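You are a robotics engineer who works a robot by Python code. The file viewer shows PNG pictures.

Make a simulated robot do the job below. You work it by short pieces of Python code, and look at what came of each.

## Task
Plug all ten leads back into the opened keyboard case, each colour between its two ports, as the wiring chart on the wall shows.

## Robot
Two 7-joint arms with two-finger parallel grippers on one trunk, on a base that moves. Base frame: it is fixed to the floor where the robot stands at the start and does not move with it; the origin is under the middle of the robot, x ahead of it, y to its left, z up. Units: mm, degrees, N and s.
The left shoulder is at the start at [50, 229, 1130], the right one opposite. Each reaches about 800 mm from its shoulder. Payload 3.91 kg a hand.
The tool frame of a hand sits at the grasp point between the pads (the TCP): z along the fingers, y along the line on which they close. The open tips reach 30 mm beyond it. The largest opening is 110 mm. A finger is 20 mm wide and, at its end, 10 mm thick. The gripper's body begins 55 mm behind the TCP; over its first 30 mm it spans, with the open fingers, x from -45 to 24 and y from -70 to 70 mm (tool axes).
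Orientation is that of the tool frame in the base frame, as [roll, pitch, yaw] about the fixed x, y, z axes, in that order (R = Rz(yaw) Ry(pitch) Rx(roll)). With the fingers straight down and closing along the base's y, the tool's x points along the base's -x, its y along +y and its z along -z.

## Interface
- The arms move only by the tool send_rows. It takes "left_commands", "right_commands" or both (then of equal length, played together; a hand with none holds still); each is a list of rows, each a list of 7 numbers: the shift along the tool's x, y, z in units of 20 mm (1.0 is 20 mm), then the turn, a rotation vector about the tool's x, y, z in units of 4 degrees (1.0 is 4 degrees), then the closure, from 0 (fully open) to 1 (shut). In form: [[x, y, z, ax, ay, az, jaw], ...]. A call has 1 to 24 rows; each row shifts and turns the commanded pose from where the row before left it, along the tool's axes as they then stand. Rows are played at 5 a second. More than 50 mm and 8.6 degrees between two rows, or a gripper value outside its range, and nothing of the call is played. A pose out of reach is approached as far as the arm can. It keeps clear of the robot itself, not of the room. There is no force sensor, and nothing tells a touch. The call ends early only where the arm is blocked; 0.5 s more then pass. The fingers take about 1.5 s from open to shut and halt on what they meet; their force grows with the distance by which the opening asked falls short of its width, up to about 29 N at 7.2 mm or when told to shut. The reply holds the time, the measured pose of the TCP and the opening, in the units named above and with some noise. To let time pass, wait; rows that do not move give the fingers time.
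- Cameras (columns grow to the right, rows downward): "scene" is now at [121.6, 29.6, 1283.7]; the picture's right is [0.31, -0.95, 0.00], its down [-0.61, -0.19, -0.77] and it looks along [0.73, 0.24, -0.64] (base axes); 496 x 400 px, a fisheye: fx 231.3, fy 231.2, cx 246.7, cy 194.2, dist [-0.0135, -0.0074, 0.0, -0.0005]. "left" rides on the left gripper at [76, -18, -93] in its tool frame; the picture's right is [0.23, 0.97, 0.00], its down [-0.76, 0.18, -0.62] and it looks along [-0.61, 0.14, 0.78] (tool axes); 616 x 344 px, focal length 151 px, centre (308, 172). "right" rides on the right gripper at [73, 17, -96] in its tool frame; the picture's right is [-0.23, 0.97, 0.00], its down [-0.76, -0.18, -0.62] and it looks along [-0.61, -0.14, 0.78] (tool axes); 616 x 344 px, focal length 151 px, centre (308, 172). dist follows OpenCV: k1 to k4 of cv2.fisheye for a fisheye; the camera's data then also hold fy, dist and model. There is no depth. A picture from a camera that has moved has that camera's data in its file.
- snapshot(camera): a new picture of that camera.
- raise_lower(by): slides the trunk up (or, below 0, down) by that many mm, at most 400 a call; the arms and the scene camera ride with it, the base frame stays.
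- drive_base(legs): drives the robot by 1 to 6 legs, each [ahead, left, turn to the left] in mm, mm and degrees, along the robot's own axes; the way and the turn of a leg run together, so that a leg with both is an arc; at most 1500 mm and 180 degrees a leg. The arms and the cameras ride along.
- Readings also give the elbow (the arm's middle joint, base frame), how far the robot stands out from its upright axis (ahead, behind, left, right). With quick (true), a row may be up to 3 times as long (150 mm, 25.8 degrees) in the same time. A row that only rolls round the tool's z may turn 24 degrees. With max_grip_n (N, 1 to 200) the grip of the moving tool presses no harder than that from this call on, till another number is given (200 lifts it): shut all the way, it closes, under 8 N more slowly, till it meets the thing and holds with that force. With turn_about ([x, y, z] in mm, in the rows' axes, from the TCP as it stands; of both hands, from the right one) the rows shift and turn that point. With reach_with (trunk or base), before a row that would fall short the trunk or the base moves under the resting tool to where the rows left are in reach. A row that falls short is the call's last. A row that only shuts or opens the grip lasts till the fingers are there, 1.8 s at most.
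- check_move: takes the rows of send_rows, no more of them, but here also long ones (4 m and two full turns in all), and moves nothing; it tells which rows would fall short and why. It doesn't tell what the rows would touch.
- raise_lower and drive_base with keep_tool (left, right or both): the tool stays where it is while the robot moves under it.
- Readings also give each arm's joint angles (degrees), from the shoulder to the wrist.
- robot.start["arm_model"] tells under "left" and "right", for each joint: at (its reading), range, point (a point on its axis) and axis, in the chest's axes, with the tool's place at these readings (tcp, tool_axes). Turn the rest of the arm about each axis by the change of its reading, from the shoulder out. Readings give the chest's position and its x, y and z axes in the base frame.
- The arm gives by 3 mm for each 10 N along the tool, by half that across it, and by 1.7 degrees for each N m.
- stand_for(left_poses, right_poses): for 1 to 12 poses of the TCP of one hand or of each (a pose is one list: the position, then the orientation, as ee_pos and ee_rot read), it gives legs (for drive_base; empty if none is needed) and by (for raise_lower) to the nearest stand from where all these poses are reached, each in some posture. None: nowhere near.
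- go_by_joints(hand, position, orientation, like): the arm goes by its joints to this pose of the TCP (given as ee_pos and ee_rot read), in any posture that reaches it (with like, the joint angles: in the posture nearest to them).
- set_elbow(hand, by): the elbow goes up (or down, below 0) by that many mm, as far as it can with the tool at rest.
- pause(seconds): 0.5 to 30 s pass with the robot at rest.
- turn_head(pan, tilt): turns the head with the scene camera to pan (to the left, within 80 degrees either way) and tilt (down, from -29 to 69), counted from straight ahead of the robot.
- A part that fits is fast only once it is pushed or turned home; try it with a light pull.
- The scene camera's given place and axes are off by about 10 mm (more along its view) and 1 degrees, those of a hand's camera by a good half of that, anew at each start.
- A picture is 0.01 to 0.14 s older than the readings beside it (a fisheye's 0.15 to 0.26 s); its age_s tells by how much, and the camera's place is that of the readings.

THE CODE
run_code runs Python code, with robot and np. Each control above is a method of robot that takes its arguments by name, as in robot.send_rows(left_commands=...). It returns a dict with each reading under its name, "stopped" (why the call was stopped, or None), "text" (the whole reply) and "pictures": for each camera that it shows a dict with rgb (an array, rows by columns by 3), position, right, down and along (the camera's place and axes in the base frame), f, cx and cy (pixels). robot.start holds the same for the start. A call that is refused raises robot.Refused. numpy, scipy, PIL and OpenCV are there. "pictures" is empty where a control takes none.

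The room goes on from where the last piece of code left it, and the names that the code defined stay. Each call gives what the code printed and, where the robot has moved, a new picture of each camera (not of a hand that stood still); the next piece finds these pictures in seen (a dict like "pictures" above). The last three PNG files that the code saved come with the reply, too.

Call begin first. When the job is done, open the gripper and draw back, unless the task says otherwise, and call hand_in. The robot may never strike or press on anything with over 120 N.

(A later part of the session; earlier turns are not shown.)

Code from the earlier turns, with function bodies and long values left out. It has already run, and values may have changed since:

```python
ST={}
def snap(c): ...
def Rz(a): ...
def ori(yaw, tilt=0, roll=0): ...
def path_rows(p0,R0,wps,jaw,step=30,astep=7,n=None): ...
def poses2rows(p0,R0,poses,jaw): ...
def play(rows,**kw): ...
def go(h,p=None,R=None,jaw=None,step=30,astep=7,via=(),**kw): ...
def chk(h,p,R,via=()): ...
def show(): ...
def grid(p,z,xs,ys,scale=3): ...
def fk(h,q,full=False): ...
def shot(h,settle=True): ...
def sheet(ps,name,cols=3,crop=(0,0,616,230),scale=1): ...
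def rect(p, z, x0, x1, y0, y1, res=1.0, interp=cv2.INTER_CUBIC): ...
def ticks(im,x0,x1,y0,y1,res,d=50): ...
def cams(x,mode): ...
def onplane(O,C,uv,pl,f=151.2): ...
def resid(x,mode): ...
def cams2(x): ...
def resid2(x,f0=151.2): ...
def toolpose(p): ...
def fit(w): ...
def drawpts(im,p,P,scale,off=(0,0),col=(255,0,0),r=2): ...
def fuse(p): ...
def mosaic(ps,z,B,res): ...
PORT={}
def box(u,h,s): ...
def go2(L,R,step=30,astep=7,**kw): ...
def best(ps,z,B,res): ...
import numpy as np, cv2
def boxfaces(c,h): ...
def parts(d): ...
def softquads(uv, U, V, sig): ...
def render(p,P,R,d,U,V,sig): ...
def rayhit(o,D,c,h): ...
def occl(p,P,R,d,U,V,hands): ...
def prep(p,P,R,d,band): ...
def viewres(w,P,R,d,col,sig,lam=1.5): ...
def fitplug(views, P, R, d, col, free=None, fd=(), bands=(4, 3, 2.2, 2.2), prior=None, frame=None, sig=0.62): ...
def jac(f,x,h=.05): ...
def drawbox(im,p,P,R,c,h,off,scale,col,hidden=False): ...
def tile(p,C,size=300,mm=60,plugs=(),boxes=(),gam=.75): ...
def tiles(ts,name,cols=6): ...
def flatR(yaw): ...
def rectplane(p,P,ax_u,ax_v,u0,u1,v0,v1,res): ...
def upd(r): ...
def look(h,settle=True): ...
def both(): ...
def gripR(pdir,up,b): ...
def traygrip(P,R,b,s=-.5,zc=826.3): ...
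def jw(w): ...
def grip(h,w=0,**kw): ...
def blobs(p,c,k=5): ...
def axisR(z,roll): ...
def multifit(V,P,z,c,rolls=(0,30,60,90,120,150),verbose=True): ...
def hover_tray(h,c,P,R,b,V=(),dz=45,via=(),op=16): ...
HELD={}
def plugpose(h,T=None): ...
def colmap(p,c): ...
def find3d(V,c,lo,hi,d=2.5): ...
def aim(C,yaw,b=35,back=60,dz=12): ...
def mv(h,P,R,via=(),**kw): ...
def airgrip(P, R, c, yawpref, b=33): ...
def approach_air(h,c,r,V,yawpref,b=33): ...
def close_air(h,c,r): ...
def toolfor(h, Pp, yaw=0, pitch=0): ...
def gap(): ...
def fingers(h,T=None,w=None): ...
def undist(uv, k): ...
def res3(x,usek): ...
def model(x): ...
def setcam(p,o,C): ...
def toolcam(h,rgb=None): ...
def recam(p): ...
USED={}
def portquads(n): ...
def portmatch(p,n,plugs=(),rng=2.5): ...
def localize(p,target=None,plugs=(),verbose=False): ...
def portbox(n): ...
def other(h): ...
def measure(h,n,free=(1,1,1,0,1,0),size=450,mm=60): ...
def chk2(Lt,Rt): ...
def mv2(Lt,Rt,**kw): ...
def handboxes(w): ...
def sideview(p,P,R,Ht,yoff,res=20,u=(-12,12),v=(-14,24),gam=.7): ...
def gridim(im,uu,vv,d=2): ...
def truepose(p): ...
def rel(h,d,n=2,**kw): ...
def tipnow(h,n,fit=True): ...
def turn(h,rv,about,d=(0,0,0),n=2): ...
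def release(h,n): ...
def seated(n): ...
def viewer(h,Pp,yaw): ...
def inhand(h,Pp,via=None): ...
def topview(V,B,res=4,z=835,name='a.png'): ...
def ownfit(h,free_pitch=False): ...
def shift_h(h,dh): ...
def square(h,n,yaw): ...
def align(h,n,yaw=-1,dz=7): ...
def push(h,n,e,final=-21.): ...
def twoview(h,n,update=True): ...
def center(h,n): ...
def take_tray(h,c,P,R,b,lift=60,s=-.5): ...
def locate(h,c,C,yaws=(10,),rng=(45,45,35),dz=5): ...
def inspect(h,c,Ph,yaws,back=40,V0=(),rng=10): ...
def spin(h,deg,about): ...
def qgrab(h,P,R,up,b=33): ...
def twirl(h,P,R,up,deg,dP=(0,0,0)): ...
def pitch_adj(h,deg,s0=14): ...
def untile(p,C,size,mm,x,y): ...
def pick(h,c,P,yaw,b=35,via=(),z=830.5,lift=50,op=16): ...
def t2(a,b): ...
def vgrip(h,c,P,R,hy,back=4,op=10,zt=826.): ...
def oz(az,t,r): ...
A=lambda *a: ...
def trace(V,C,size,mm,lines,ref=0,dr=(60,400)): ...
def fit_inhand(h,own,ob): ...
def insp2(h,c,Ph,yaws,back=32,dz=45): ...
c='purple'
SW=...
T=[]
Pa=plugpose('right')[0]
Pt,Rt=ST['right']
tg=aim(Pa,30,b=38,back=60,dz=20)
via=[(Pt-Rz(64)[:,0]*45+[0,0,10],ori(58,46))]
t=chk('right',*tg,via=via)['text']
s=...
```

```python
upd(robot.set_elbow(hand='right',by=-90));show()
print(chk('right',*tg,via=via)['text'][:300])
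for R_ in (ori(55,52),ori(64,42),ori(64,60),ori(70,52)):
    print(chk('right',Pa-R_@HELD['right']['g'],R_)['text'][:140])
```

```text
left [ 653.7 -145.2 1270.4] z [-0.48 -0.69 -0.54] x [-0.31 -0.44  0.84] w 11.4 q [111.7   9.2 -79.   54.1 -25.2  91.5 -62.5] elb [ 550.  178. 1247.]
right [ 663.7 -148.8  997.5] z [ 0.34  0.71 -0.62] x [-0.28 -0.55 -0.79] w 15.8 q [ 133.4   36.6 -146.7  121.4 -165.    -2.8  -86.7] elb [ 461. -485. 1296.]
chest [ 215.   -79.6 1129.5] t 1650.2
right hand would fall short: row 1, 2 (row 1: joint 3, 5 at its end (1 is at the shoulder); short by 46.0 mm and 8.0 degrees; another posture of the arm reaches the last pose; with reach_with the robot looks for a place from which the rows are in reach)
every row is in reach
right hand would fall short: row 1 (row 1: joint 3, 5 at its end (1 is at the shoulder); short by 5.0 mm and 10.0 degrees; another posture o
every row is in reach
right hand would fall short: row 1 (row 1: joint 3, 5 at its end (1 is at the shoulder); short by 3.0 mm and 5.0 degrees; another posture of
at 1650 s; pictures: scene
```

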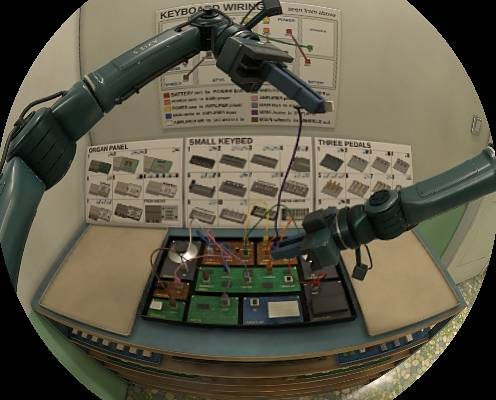

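```python
g=HELD['right']['g'].copy()
via=[(Pa-ori(52,53)@g,ori(52,53)),(Pa-ori(35,50)@g-Rz(35)[:,0]*10,ori(35,50)),(Pa-ori(20,42)@g-Rz(20)[:,0]*45+[0,0,10],ori(20,42))]
tg=aim(Pa,15,b=36,back=58,dz=20)
t=chk('right',*tg,via=via)['text'];print(t[:300])
if 'every' in t:
    grip('right',70);del HELD['right'];robot.pause(seconds=1)
    go('right',*tg,via=via,step=10,astep=4,jaw=jw(75));robot.pause(seconds=10);show()
    V=[look('right')]
    if mv('right',*aim(Pa,-15,b=35,back=55,dz=20)): V.append(look('right'))
    P,sc=find3d(V,c,Pa-40,Pa+40,2);print(Pa,P,sc);s=snap('scene')
    tiles([tile(v,P+[0,0,15],500,140) for v in V]+[tile(s,Pa+[0,0,130],500,450)],'a.png',3)
```

```text
every row is in reach
right width 70.5
right err [ 0.8 -2.7  0.6] 0.3
left [ 654.1 -145.3 1271.1] z [-0.48 -0.69 -0.54] x [-0.31 -0.44  0.84] w 11.4 q [111.9   9.1 -78.9  53.7 -25.1  91.8 -62.5] elb [ 552.  179. 1249.]
right [ 604.6 -147.3 1026.6] z [ 0.57  0.15 -0.81] x [-0.78 -0.21 -0.59] w 75.4 q [ 133.7   29.  -119.7  135.1 -106.4   58.5  -84. ] elb [ 474. -442. 1317.]
chest [ 216.   -80.1 1128.4] t 1656.2
right err [-1.3  1.8 -0.4] 0.2
[ 675.14591651 -125.39049808  984.22679111] [ 667.14591651 -155.39049808 1004.22679111] -1.1008495598056074
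at 1669 s; pictures: scene, right, a.png
```

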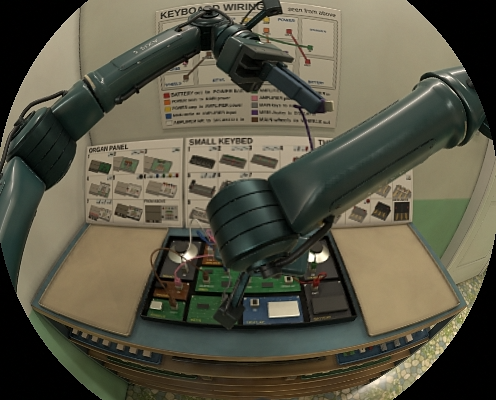

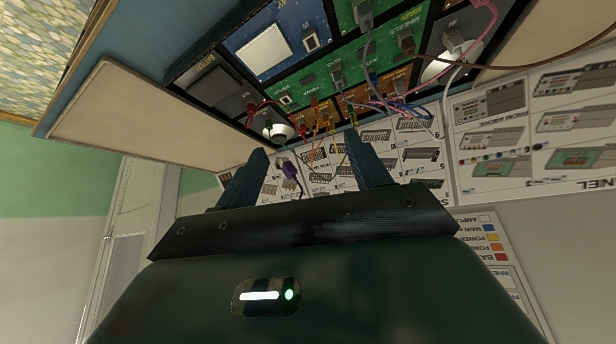

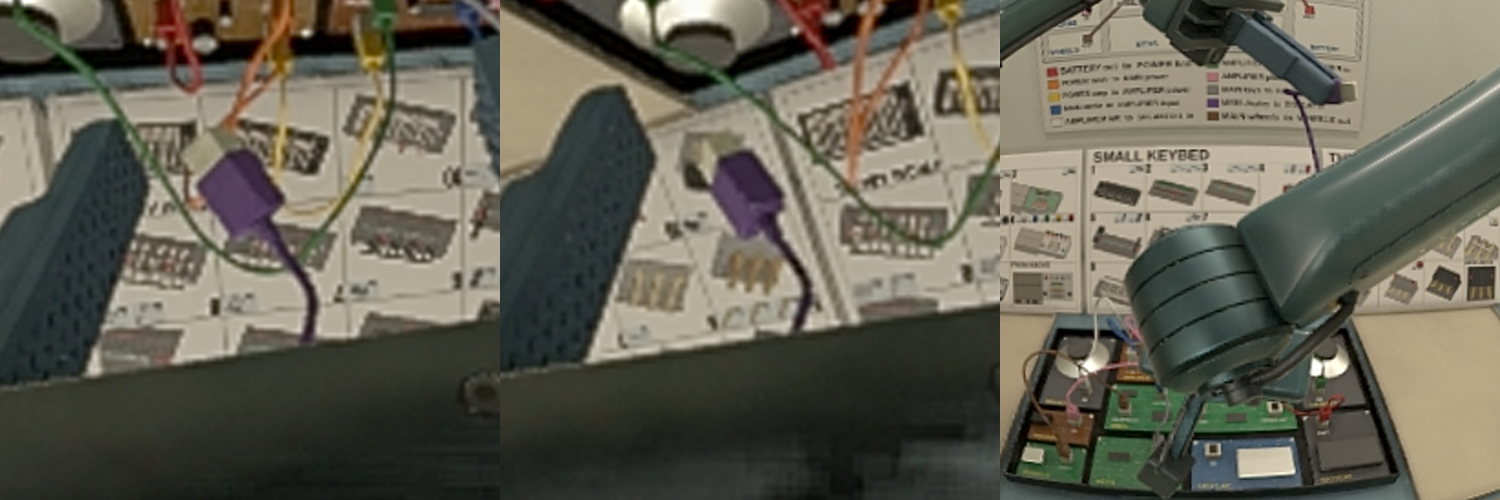

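```python
mv('right',*aim(P,5,b=35,back=75,dz=15))
Pl=plugpose('left')[0]-plugpose('left')[1][:,2]*25
print(spin('left',30,Pl));rel('left',[0,15,-25],n=8);robot.pause(seconds=14)
Ph=P+[0,15,-28];V=[look('right')]
if mv('right',*aim(Ph,35,b=35,back=60,dz=20)): V.append(look('right'))
P,sc=find3d(V,c,Ph-40,Ph+40,2);print(P,sc);s=snap('scene');V=[]
for y in(45,20,-5,-25):
    if mv('right',*aim(P,y,b=35,back=45,dz=15)): V.append(look('right'))
P,sc=find3d(V,c,P-10,P+10,1.25);print(P,sc)
rs=[multifit(V,P-[0,0,3],ax,c,rolls=(0,45,90,135)) for ax in (A(.25,-.45,-.86),)]
r=rs[0]
tiles([tile(v,r[0],400,70,plugs=[r[:3]]) for v in V]+[tile(v,r[0]+[0,0,20],400,170) for v in V]+[tile(s,P+[0,0,130],400,450)],'a.png',4)
```

```text
True
[ 679.14591651 -132.39049808  978.22679111] -1.0185387951132472
[ 680.39591651 -131.14049808  976.97679111] -1.0675618291235076
[ 680.8 -131.7  976.8] z [ 0.21 -0.43 -0.88] x [ 0.9  -0.26  0.35] 13.49
[ 680.8 -131.7  976.8] z [ 0.21 -0.43 -0.88] x [ 0.9  -0.26  0.35] 13.52
[ 679.  -130.5  977.3] z [ 0.17 -0.47 -0.87] x [-0.52 -0.79  0.33] 16.6
[ 679.9 -130.   976.9] z [ 0.03 -0.37 -0.93] x [-0.21 -0.91  0.36] 18.28
at 1697 s; pictures: scene, right, left, a.png
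```

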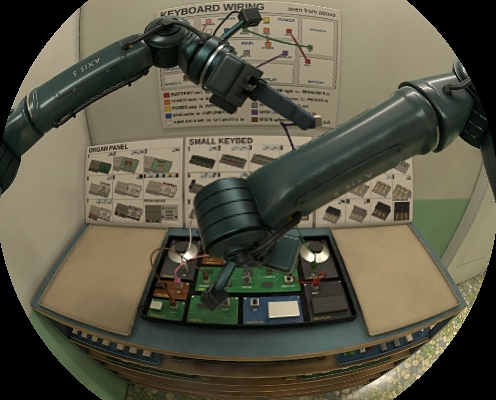

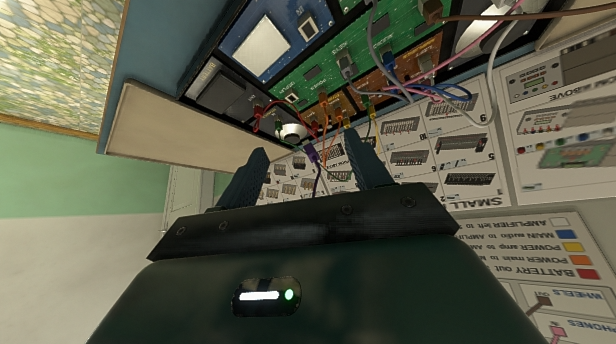

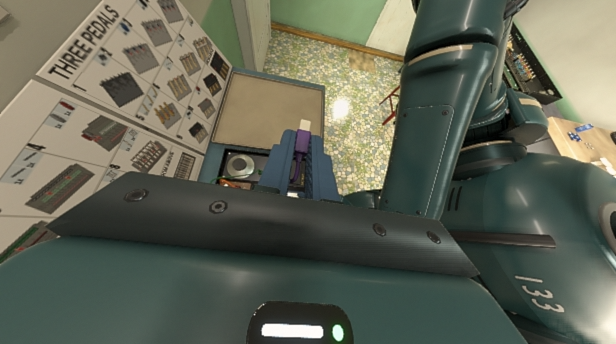

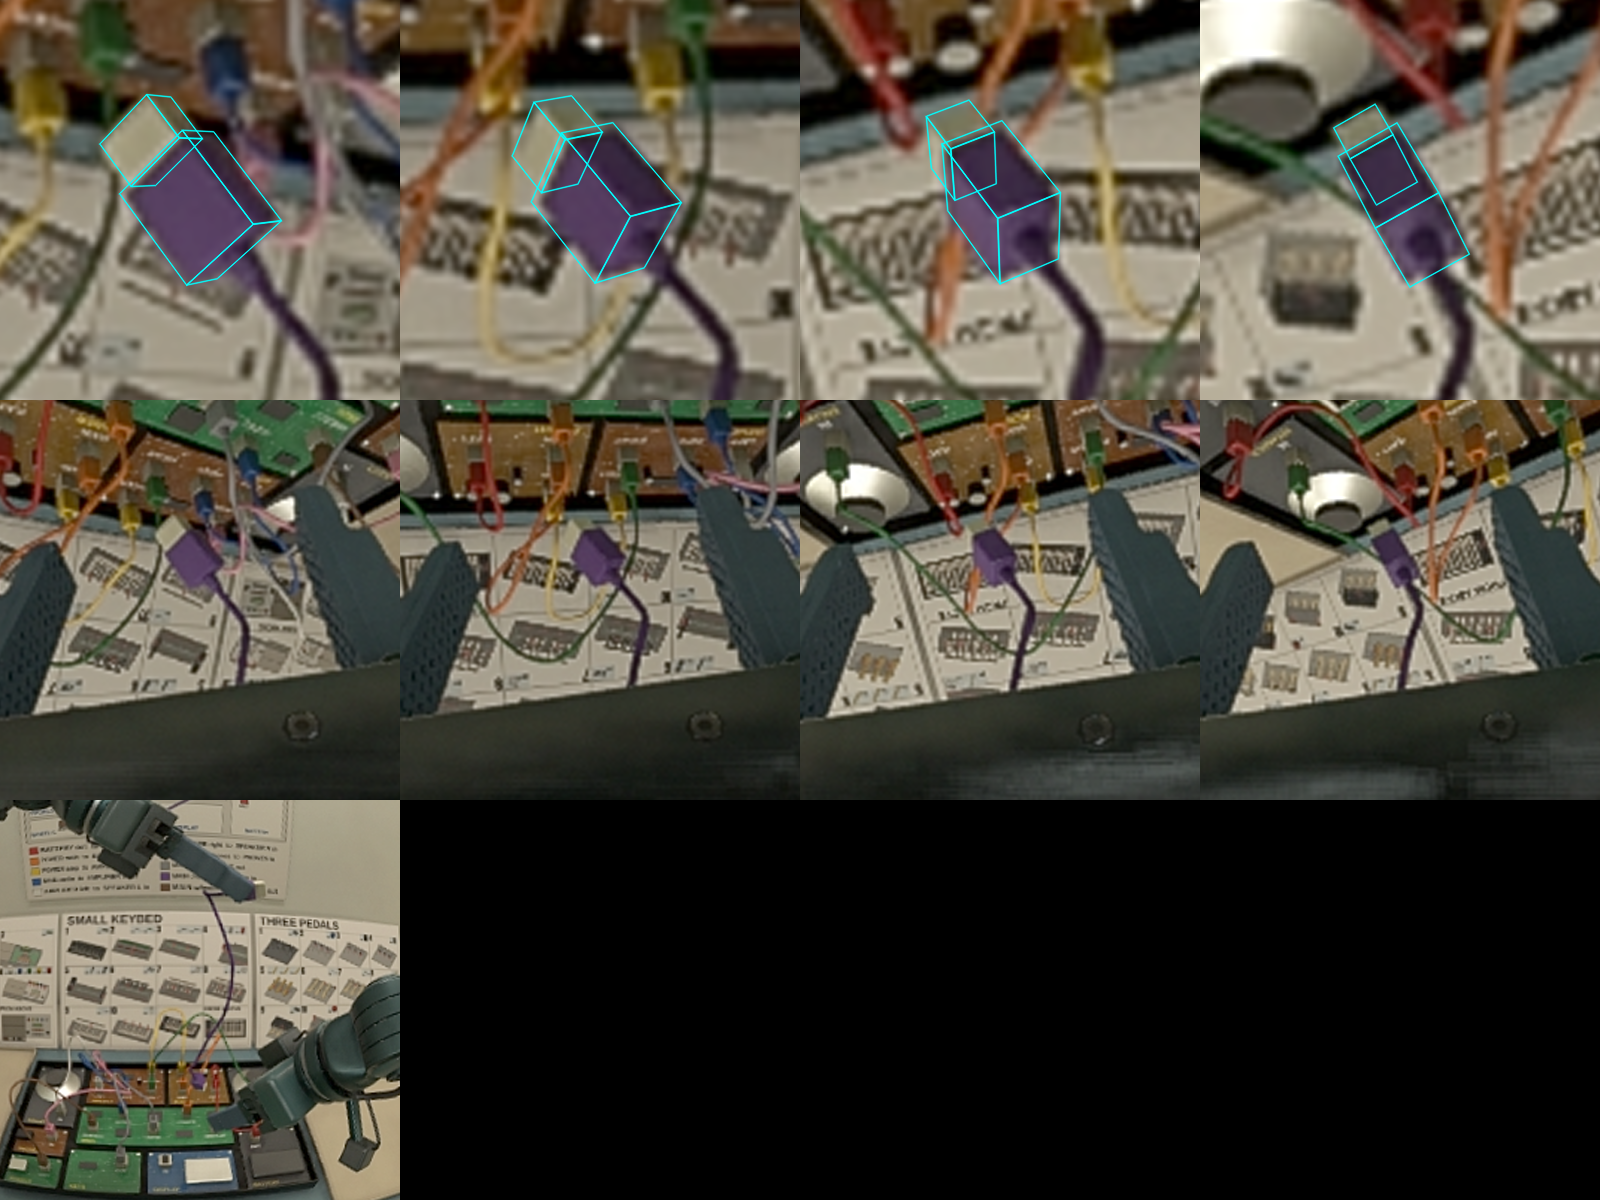

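```python
GA=A(.7,0,27.3)
res=approach_air('right',c,r,V,-16,b=33)
if res:
    r2,T=res
    if r2[3]<13.5: T.append(close_air('right',c,r2));print(HELD['right']['g'])
    tiles(T,'a.png',3)
show()
```

```text
yaw -16
moved [-0.  -0.1  0.1] 13.5
in hand [ 1.  -0.5 26.6] 12.2
right width 11.3
[ 1.03049927  0.         26.59814629]
left [ 655.5 -131.4 1246.3] z [-0.07 -0.84 -0.53] x [-0.05 -0.53  0.85] w 11.4 q [117.   27.4 -88.   85.8 -33.3  57.2 -38.5] elb [ 519.  272. 1261.]
right [ 663.5 -117.3  992.6] z [ 0.67 -0.52 -0.53] x [-0.63 -0.01 -0.78] w 11.3 q [ 125.7   -9.7 -126.5  106.2  -98.4   89.6  -57.6] elb [ 518. -241. 1299.]
chest [ 216.1  -80.2 1129.2] t 1702.7
at 1703 s; pictures: scene, right, a.png
```

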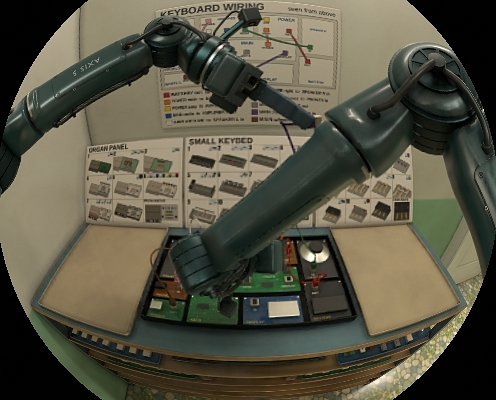

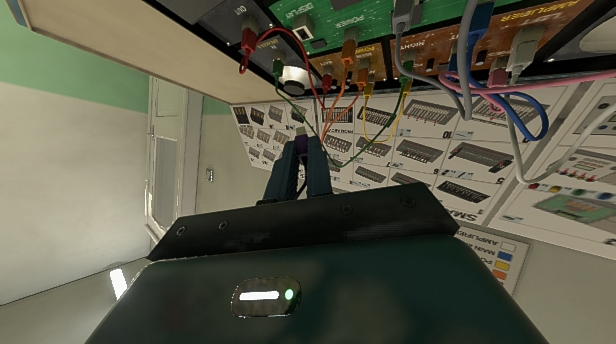

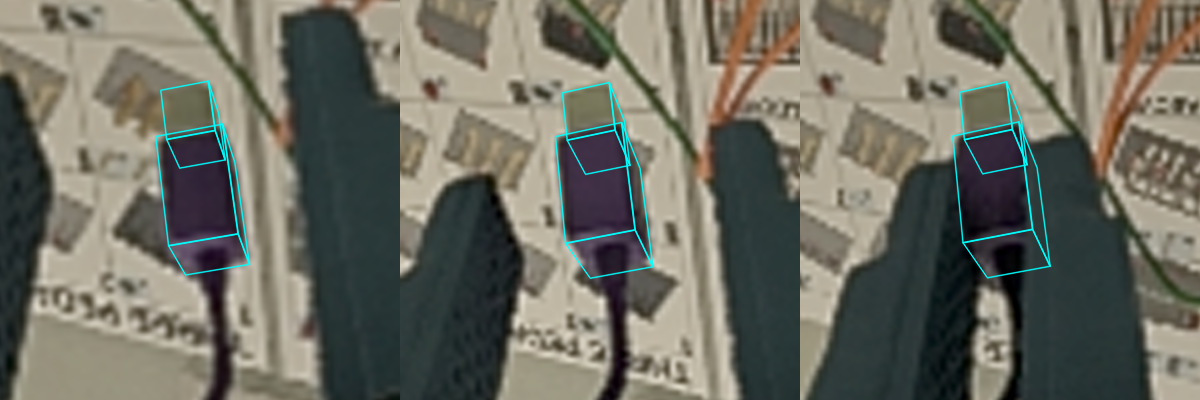

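```python
T=[]
seq=[((A(655,-90,1225),oz(-85,55,-165)),toolfor('right',[675,-175,995],0)),
     ((A(650,-40,1160),oz(-60,48,-115)),toolfor('right',[668,-195,1000],5)),
     ((A(650,-10,1095),oz(-25,45,-45)),toolfor('right',[665,-200,1010],5)),
     (toolfor('left',[670,-15,1035],0),toolfor('right',[660,-200,1020],0))]
for L_,R_ in seq:
    if not mv2(L_,R_,step=14,astep=5): break
    s=snap('scene');T.append(tile(s,A(650,-100,1080),400,500))
tiles(T,'a.png',4);show()
```

```text
left [ 652.   -13.7 1052.6] z [ 0.73 -0.   -0.69] x [-0.69  0.   -0.73] w 11.4 q [ 133.1   22.6 -119.2  128.5 -112.7   68.7  -69. ] elb [ 484.  252. 1324.]
right [ 645.2 -199.8 1042.4] z [ 0.54  0.   -0.84] x [-0.84 -0.01 -0.54] w 11.3 q [ 135.7   33.8 -123.   127.6  -97.4   63.   -87.9] elb [ 459. -467. 1315.]
chest [ 216.1  -80.2 1129.6] t 1711.5
at 1712 s; pictures: scene, right, left, a.png
```

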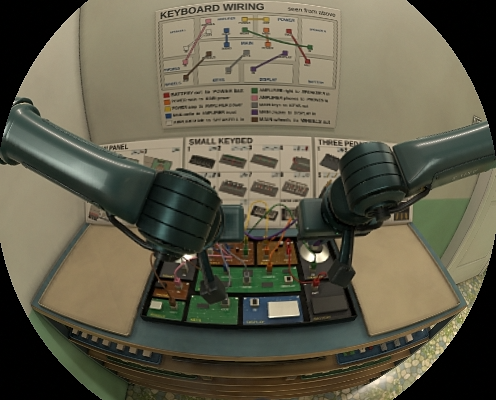

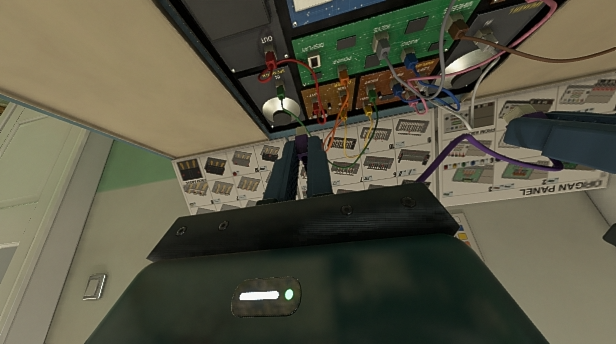

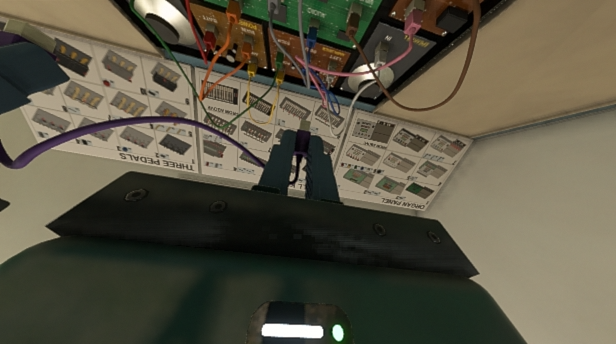

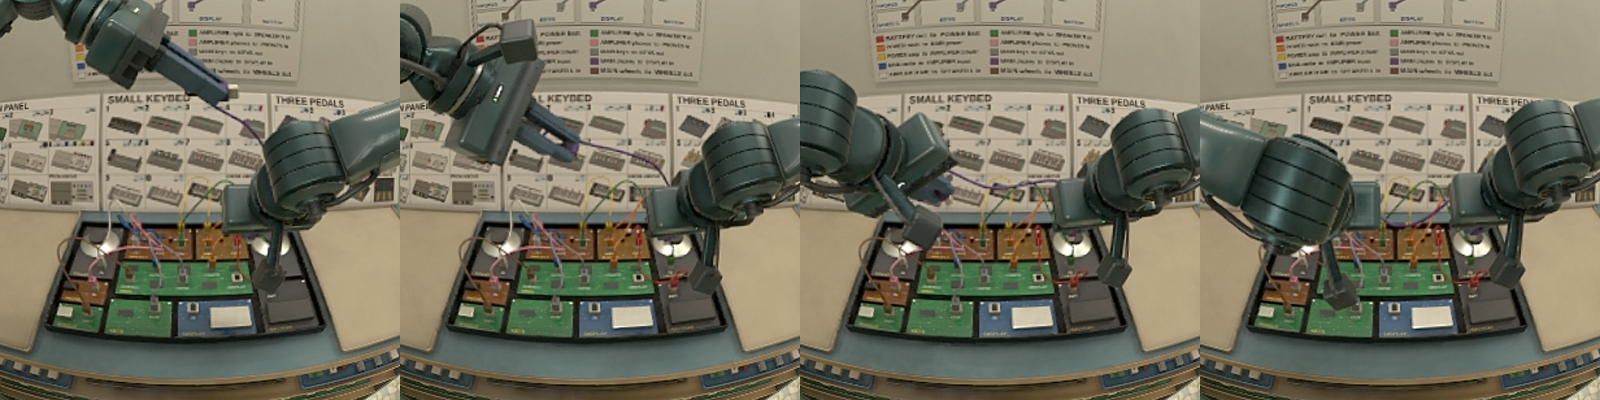

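```python
T=inhand('right',[622,-205,1058]);T+=inhand('left',[632,-30,1050])
tiles([cv2.resize(t,(400,400)) for t in T],'a.png',3);print(gap())
```

```text
left loc [ 0.7  0.5 -0.1  0.  -0.   0.1] 1 rms 0.11 []
g [ 0.33  0.3  27.81] was [ 1.   0.3 26.6] b 32.6 cost 8.4
right loc [ 0.5  0.1  0.3  0.  -0.1 -0. ] 1 rms 0.11 []
g [-1.09 -0.1  28.14] was [ 0.4 -0.1 26.2] b 42.8 cost 8.9
185.0
at 1716 s; pictures: scene, right, left, a.png
```

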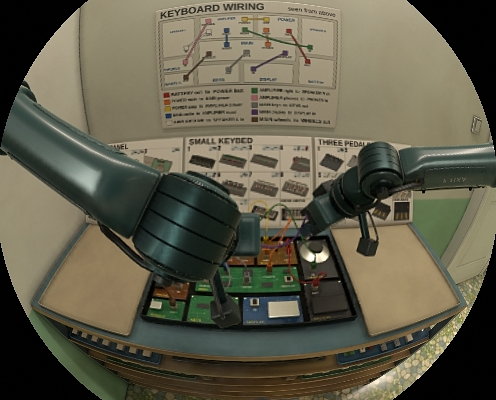

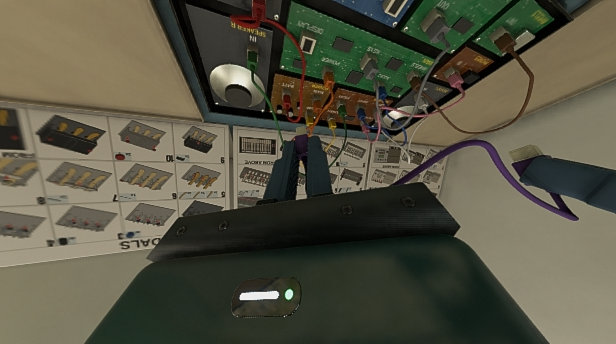

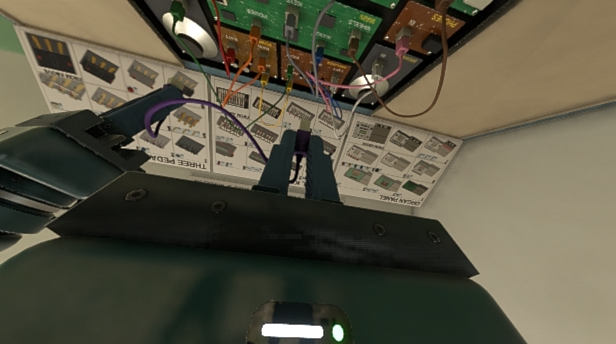

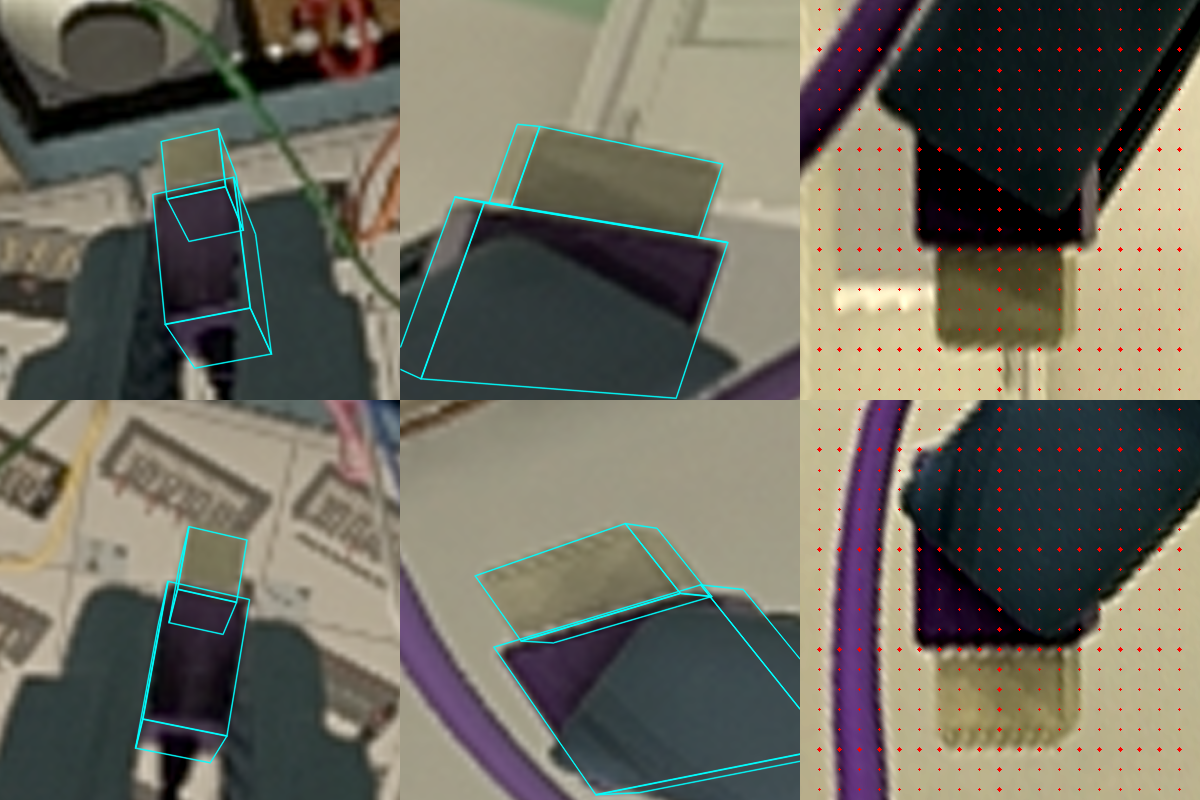

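```python
n='main_display'
mv2(toolfor('left',[655,-25,1030],-18),toolfor('right',[665,-185,950],3),step=14)
mv2(toolfor('left',[658,-35,1015],-18),toolfor('right',[672,-174,885],-1),step=10)
a=look('right');b=look('left',False)
go('right',*toolfor('right',PORT[n]+[-8,0,27],-1),step=6)
e,t=align('right',n,yaw=-1,dz=6);b2=look('left',False);a2=look('right',False)
tiles([tile(a,PORT[n]+[0,0,20],450,140,boxes=portbox(n)),tile(b,A(700,-120,930),450,300),t,tile(a2,PORT[n]+[0,0,20],450,120),tile(b2,A(700,-120,930),450,300)],'a.png',3)
```

```text
right loc [ 0.2  0.   0.2 -0.  -0.   0. ] 1 rms 0.04 [(array([0.01, 0.06]), np.float64(0.62))]
tip-port [-0.39 -0.41  5.48] axis [ 0.004  0.    -1.   ] slip [-0.2 -0.  -0.4]
Traceback (most recent call last):
  File "code217", line 7, in <module>
    tiles([tile(a,PORT[n]+[0,0,20],450,140,boxes=portbox(n)),tile(b,A(700,-120,930),450,300),t,tile(a2,PORT[n]+[0,0,20],450,120),tile(b2,A(700,-120,930),450,300)],'a.png',3)
    ~~~~~^^^^^^^^^^^^^^^^^^^^^^^^^^^^^^^^^^^^^^^^^^^^^^^^^^^^^^^^^^^^^^^^^^^^^^^^^^^^^^^^^^^^^^^^^^^^^^^^^^^^^^^^^^^^^^^^^^^^^^^^^^^^^^^^^^^^^^^^^^^^^^^^^^^^^^^^^^^^^^^^^^^^
ValueError: all the input array dimensions except for the concatenation axis must match exactly, but along dimension 0, the array at index 0 has size 450 and the array at index 2 has size 400
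at 1722 s; pictures: scene, right, left
```

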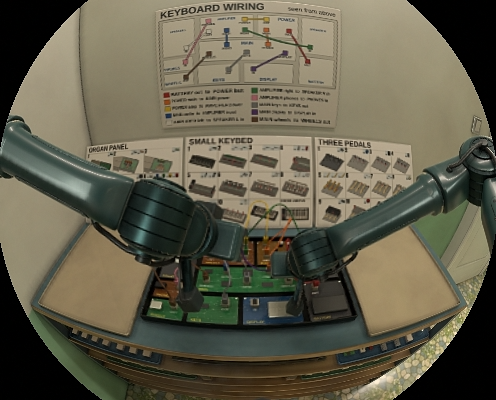

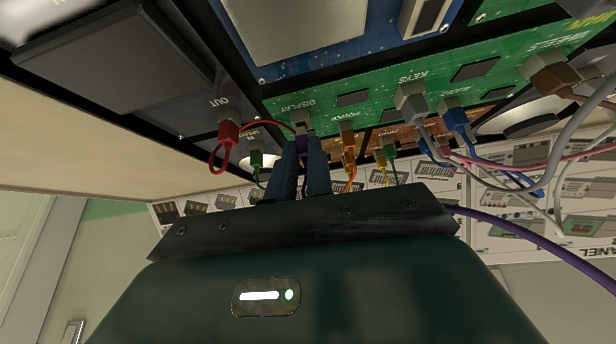

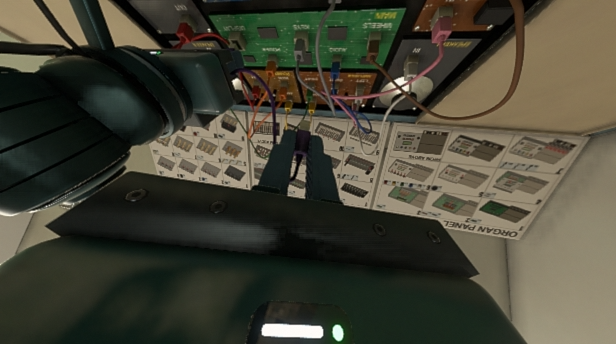

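```python
tiles([tile(a,PORT[n]+[0,0,20],400,140,boxes=portbox(n)),t,tile(a2,PORT[n]+[0,0,8],400,60)],'a.png',3)
```

```text
at 1722 s; pictures: a.png
```

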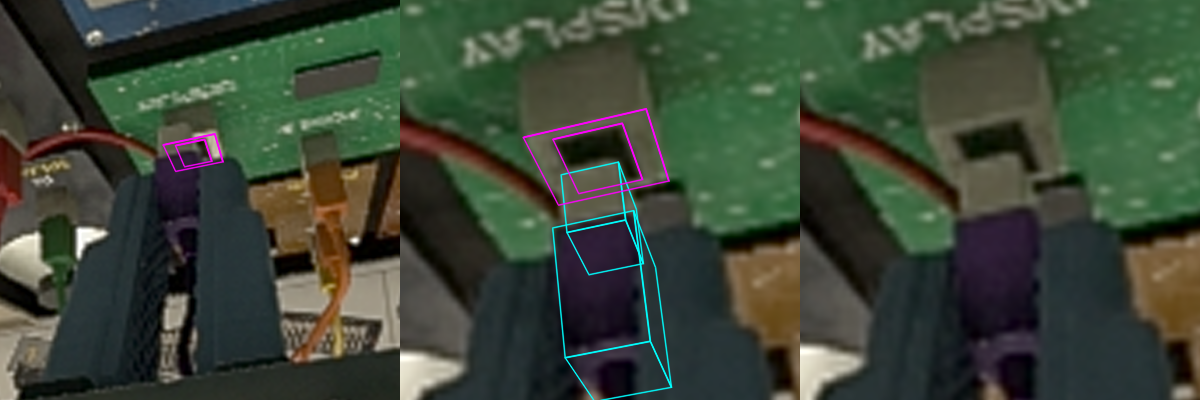

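```python
ok,T=push('right',n,e);print(ok)
tiles(T,'a.png',3)
```

```text
tip-port [ 0.71 -0.54  1.76] axis [ 0.003  0.    -1.   ] 
tip-port [ 0.26 -0.49 -2.55] axis [ 0.002 -0.    -1.   ] slip [0.  0.4 0. ]
cmd -12 tip-port [ 0.58  0.28 -6.39] axis [ 0.008 -0.001 -1.   ] slip [-0.3  0.1 -0.5]
cmd -17 tip-port [  0.73  -0.18 -10.89] axis [ 0.009  0.001 -1.   ] slip [-0.3 -0.  -0.5]
cmd -21.0 tip-port [  0.53  -0.2  -10.99] axis [ 0.015 -0.002 -1.   ] slip [-0.2  0.1 -0.5]
tip-port [  0.49  -0.47 -10.57] axis [-0.002 -0.001 -1.   ] 
True
at 1731 s; pictures: scene, right, a.png
```

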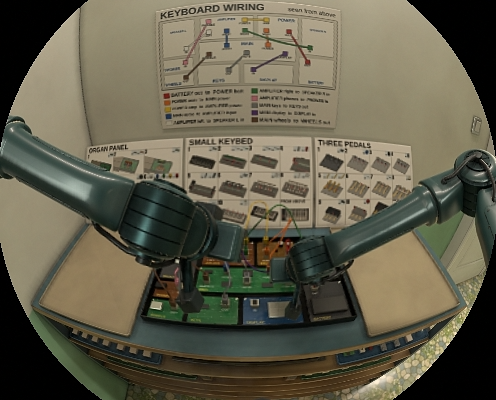

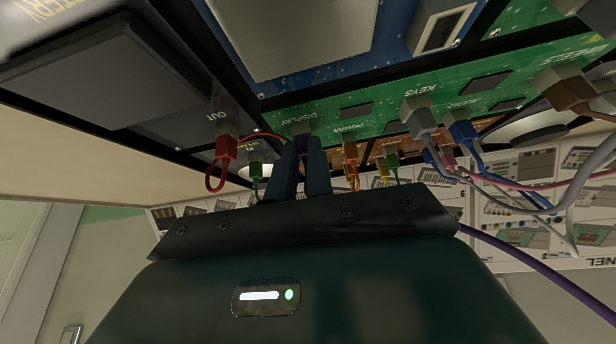

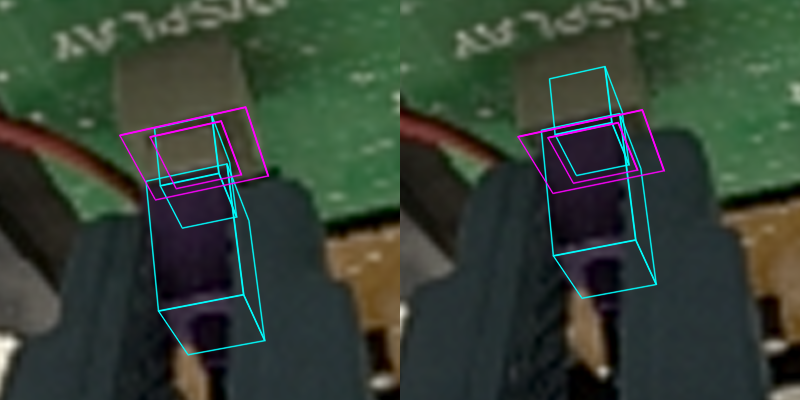

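```python
release('right',n)
Pt,Rt=ST['right'];go('right',Pt-Rt[:,2]*45,Rt,step=12);a=look('right');n0=n
mv('right',A(625,-330,1000),ori(30,32),via=[(A(630,-240,990),ori(10,33))])
n='display'
mv('left',*toolfor('left',PORT[n]+[-3,0,60],-1),via=[toolfor('left',[635,-90,990],-8)],step=12)
a2=look('left');b=look('right',False)
e,t=align('left',n,yaw=-1);show()
tiles([tile(a,PORT[n0]+[0,0,15],400,100,plugs=[seated(n0)]),tile(a2,PORT[n]+[0,0,30],400,200,boxes=portbox(n)),t,tile(b,A(660,-110,900),400,250)],'a.png',4)
```

```text
right width 25.8
right err [ 0.  -1.9 -0.8] 0.1
left loc [ 0.1 -0.5  0.2 -0.  -0.  -0. ] 1 rms 0.07 [(array([-0.09,  0.02]), np.float64(0.62))]
tip-port [ 1.29 -0.6   7.92] axis [ 0.003 -0.    -1.   ] slip [-0.2  0.1 -0.5]
left loc [ 0.2  0.   0.5  0.  -0.   0. ] 1 rms 0.05 [(array([-0.01,  0.07]), np.float64(0.64))]
tip-port [ 0.33 -0.76  7.74] axis [ 0.003 -0.001 -1.   ] slip [-0.2 -0.1 -0.5]
left loc [-0.1  0.1 -0.2  0.   0.   0. ] 1 rms 0.01 [(array([ 0.01, -0.02]), np.float64(0.68))]
tip-port [0.71 0.27 7.63] axis [ 0.003 -0.001 -1.   ] slip [-0.2 -0.1 -0.6]
left loc [ 0.1 -0.3  0.1 -0.  -0.  -0. ] 1 rms 0.04 [(array([-0.05,  0.01]), np.float64(0.64))]
tip-port [-0.73  0.28  7.85] axis [ 0.004  0.    -1.   ] slip [-0.2 -0.  -0.5]
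left [622.6 -88.7 894.8] z [ 0.68 -0.01 -0.73] x [-0.73  0.01 -0.68] w 11.4 q [ 111.    -0.5 -126.3  119.6 -129.    72.6  -47.4] elb [ 560.  134. 1231.]
right [ 625.7 -328.1 1000.9] z [ 0.46  0.27 -0.85] x [-0.73 -0.42 -0.53] w 25.8 q [ 128.1   76.6 -124.3  132.2  -95.6   57.6 -152.9] elb [ 342. -609. 1175.]
chest [ 216.5  -78.8 1131. ] t 1745.7
at 1746 s; pictures: scene, right, left, a.png
```

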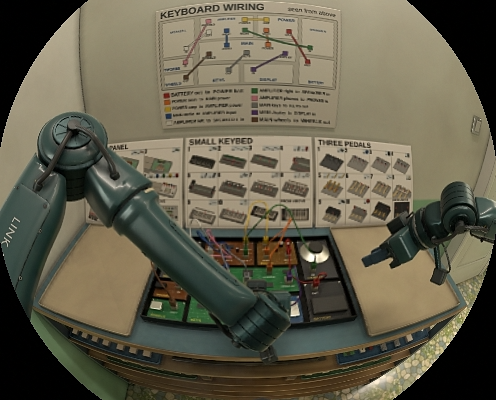

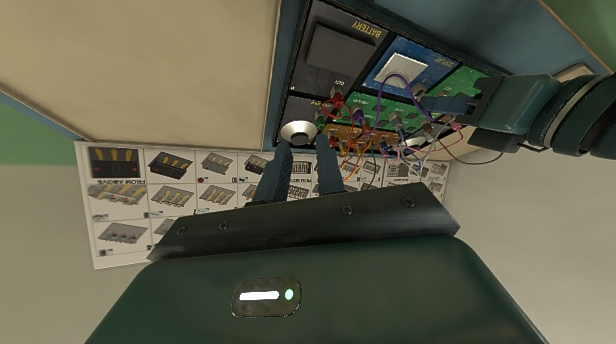

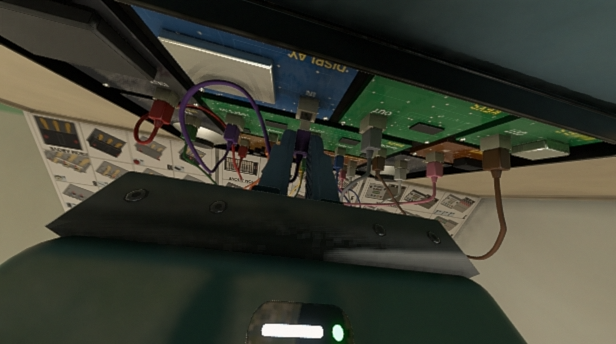

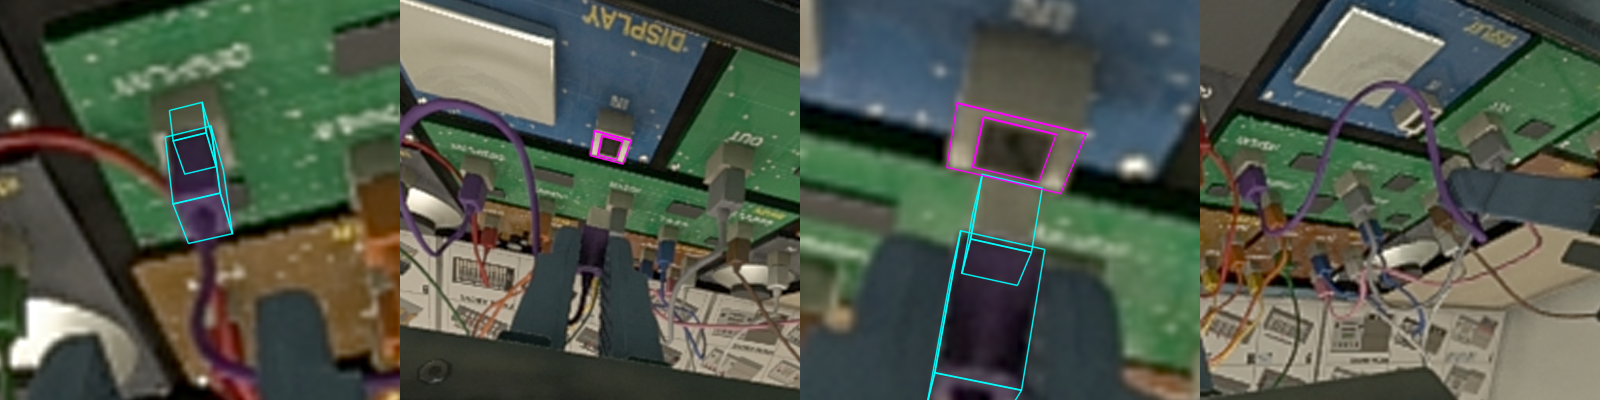

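```python
e,p,t=tipnow('left',n)
ok,T=push('left',n,e);print(ok)
tiles(T,'a.png',3)
```

```text
left loc [ 0.1 -0.3  0.1 -0.  -0.  -0. ] 1 rms 0.04 [(array([-0.05,  0.01]), np.float64(0.65))]
tip-port [-0.72  0.29  7.84] axis [ 0.004  0.    -1.   ] slip [-0.2 -0.  -0.5]
tip-port [0.03 0.67 1.84] axis [-0.005  0.    -1.   ] 
tip-port [ 0.16  0.52 -3.1 ] axis [-0.    -0.001 -1.   ] slip [-0.2  0.  -0.5]
cmd -12 tip-port [ 0.51  0.18 -8.66] axis [ 0.005 -0.    -1.   ] slip [-0.2  0.1 -0.7]
cmd -17 tip-port [ 0.71 -0.33 -9.79] axis [ 0.017  0.001 -1.   ] slip [-0.2 -0.  -0.7]
cmd -21.0 tip-port [ 0.44 -0.07 -9.73] axis [ 0.025 -0.    -1.   ] slip [-0.2  0.1 -0.7]
tip-port [ 0.67 -0.95 -9.05] axis [ 0.002  0.001 -1.   ] 
True
at 1755 s; pictures: scene, left, a.png
```

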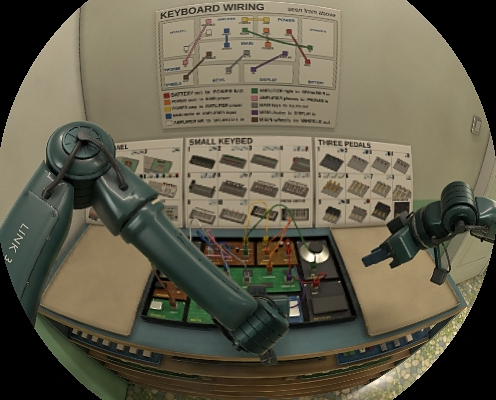

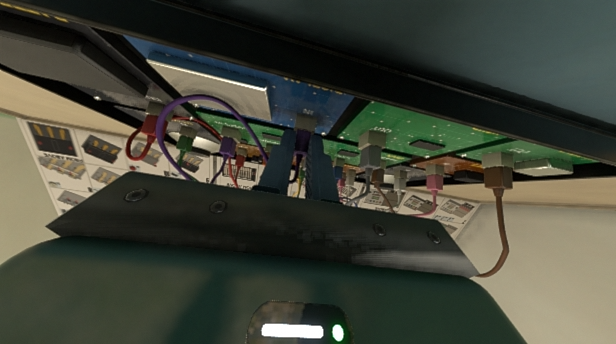

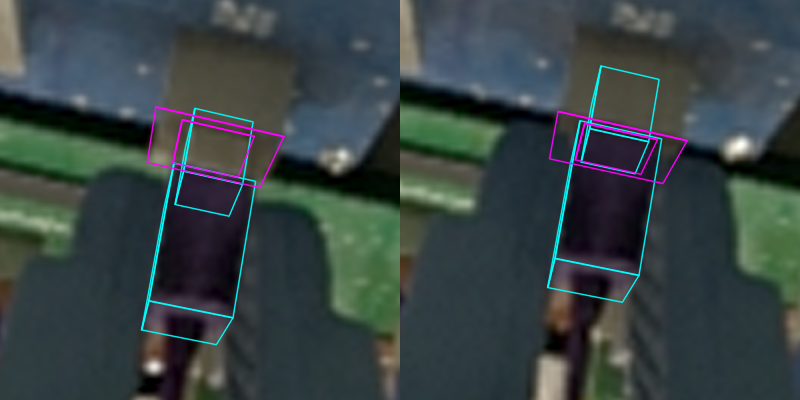

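```python
z0=ST['left'][0][2];a=look('left')
rel('left',[0,0,2.5],n=3);b=look('left');print('rose',round(ST['left'][0][2]-z0,2))
rel('left',[0,0,-2.5-8],n=4);print('pressed',round(ST['left'][0][2]-z0,2));d=look('left')
rel('left',[0,0,7.5],n=3);print('rest',round(look('left')['P'][2]-z0,2))
tiles([tile(v,PORT[n]+[0,0,5],400,45) for v in(a,b,d)],'a.png',3)
```

```text
rose 0.37
pressed -1.36
rest -0.72
at 1760 s; pictures: scene, a.png
```

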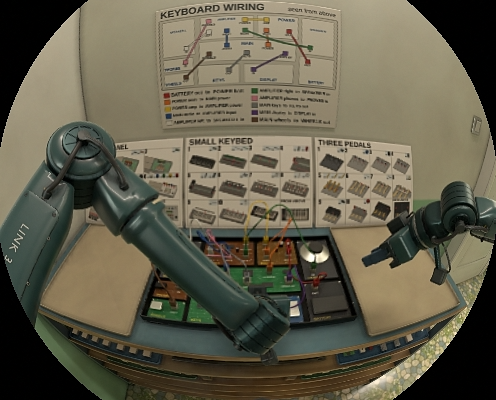

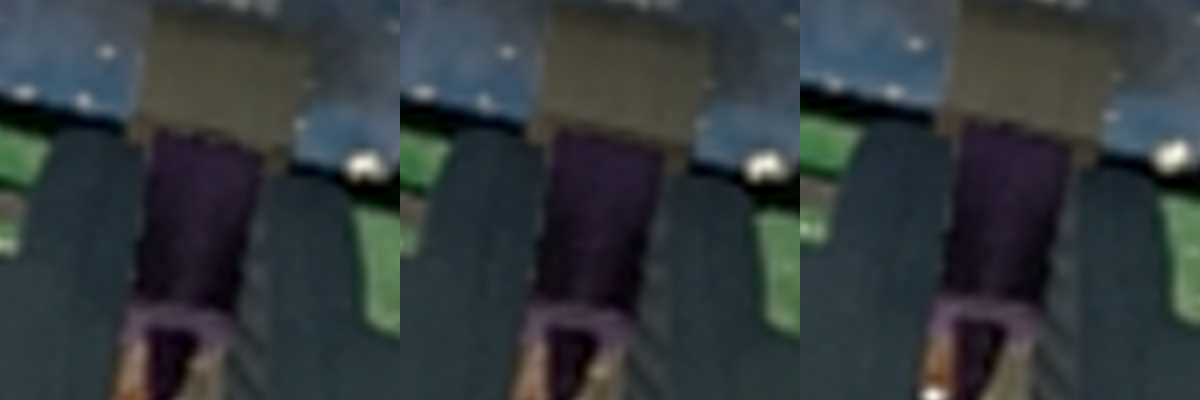

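```python
release('left',n);a=look('left')
Pt,Rt=ST['left']
mv('left',A(600,-90,990),ori(-1,30),via=[(Pt+A(-10,0,30),ori(-1,38))],step=12,jaw=jw(105))
VF=[]
for P,R in [(A(600,-20,985),ori(0,25)),(A(620,110,1010),ori(-25,22)),(A(680,230,960),ori(-35,25))]:
    if mv('left',P,R): VF.append(look('left'))
mv('left',A(640,290,1030),ori(-15,22))
go('right',jaw=jw(105))
for P,R in [(A(640,-290,950),ori(40,35)),(A(610,-190,975),ori(12,35)),(A(610,-60,1000),ori(8,32))]:
    if mv('right',P,R): VF.append(look('right'))
tiles([tile(v,A(740,-70,860),600,420) for v in VF],'a.png',3);print(len(VF),len(USED),HELD)
```

```text
left width 25.3
left err [-0.8  2.4 -0.6] 0.1
left err [ 0.7 -1.1 -1.7] 0.3
NO left hand would fall short: row 1 (row 1: joint 7 at its end (1 is at the shoulder); short by 14.0 mm and 1.0 degrees; another posture of the arm reaches the last pose; with reach_with the robot looks for a place from which the rows are in reach)
right err [0.4 0.1 2. ] 0.5
right err [ 1.7  1.  -1.2] 0.5
5 20 {}
at 1777 s; pictures: scene, right, left, a.png
```

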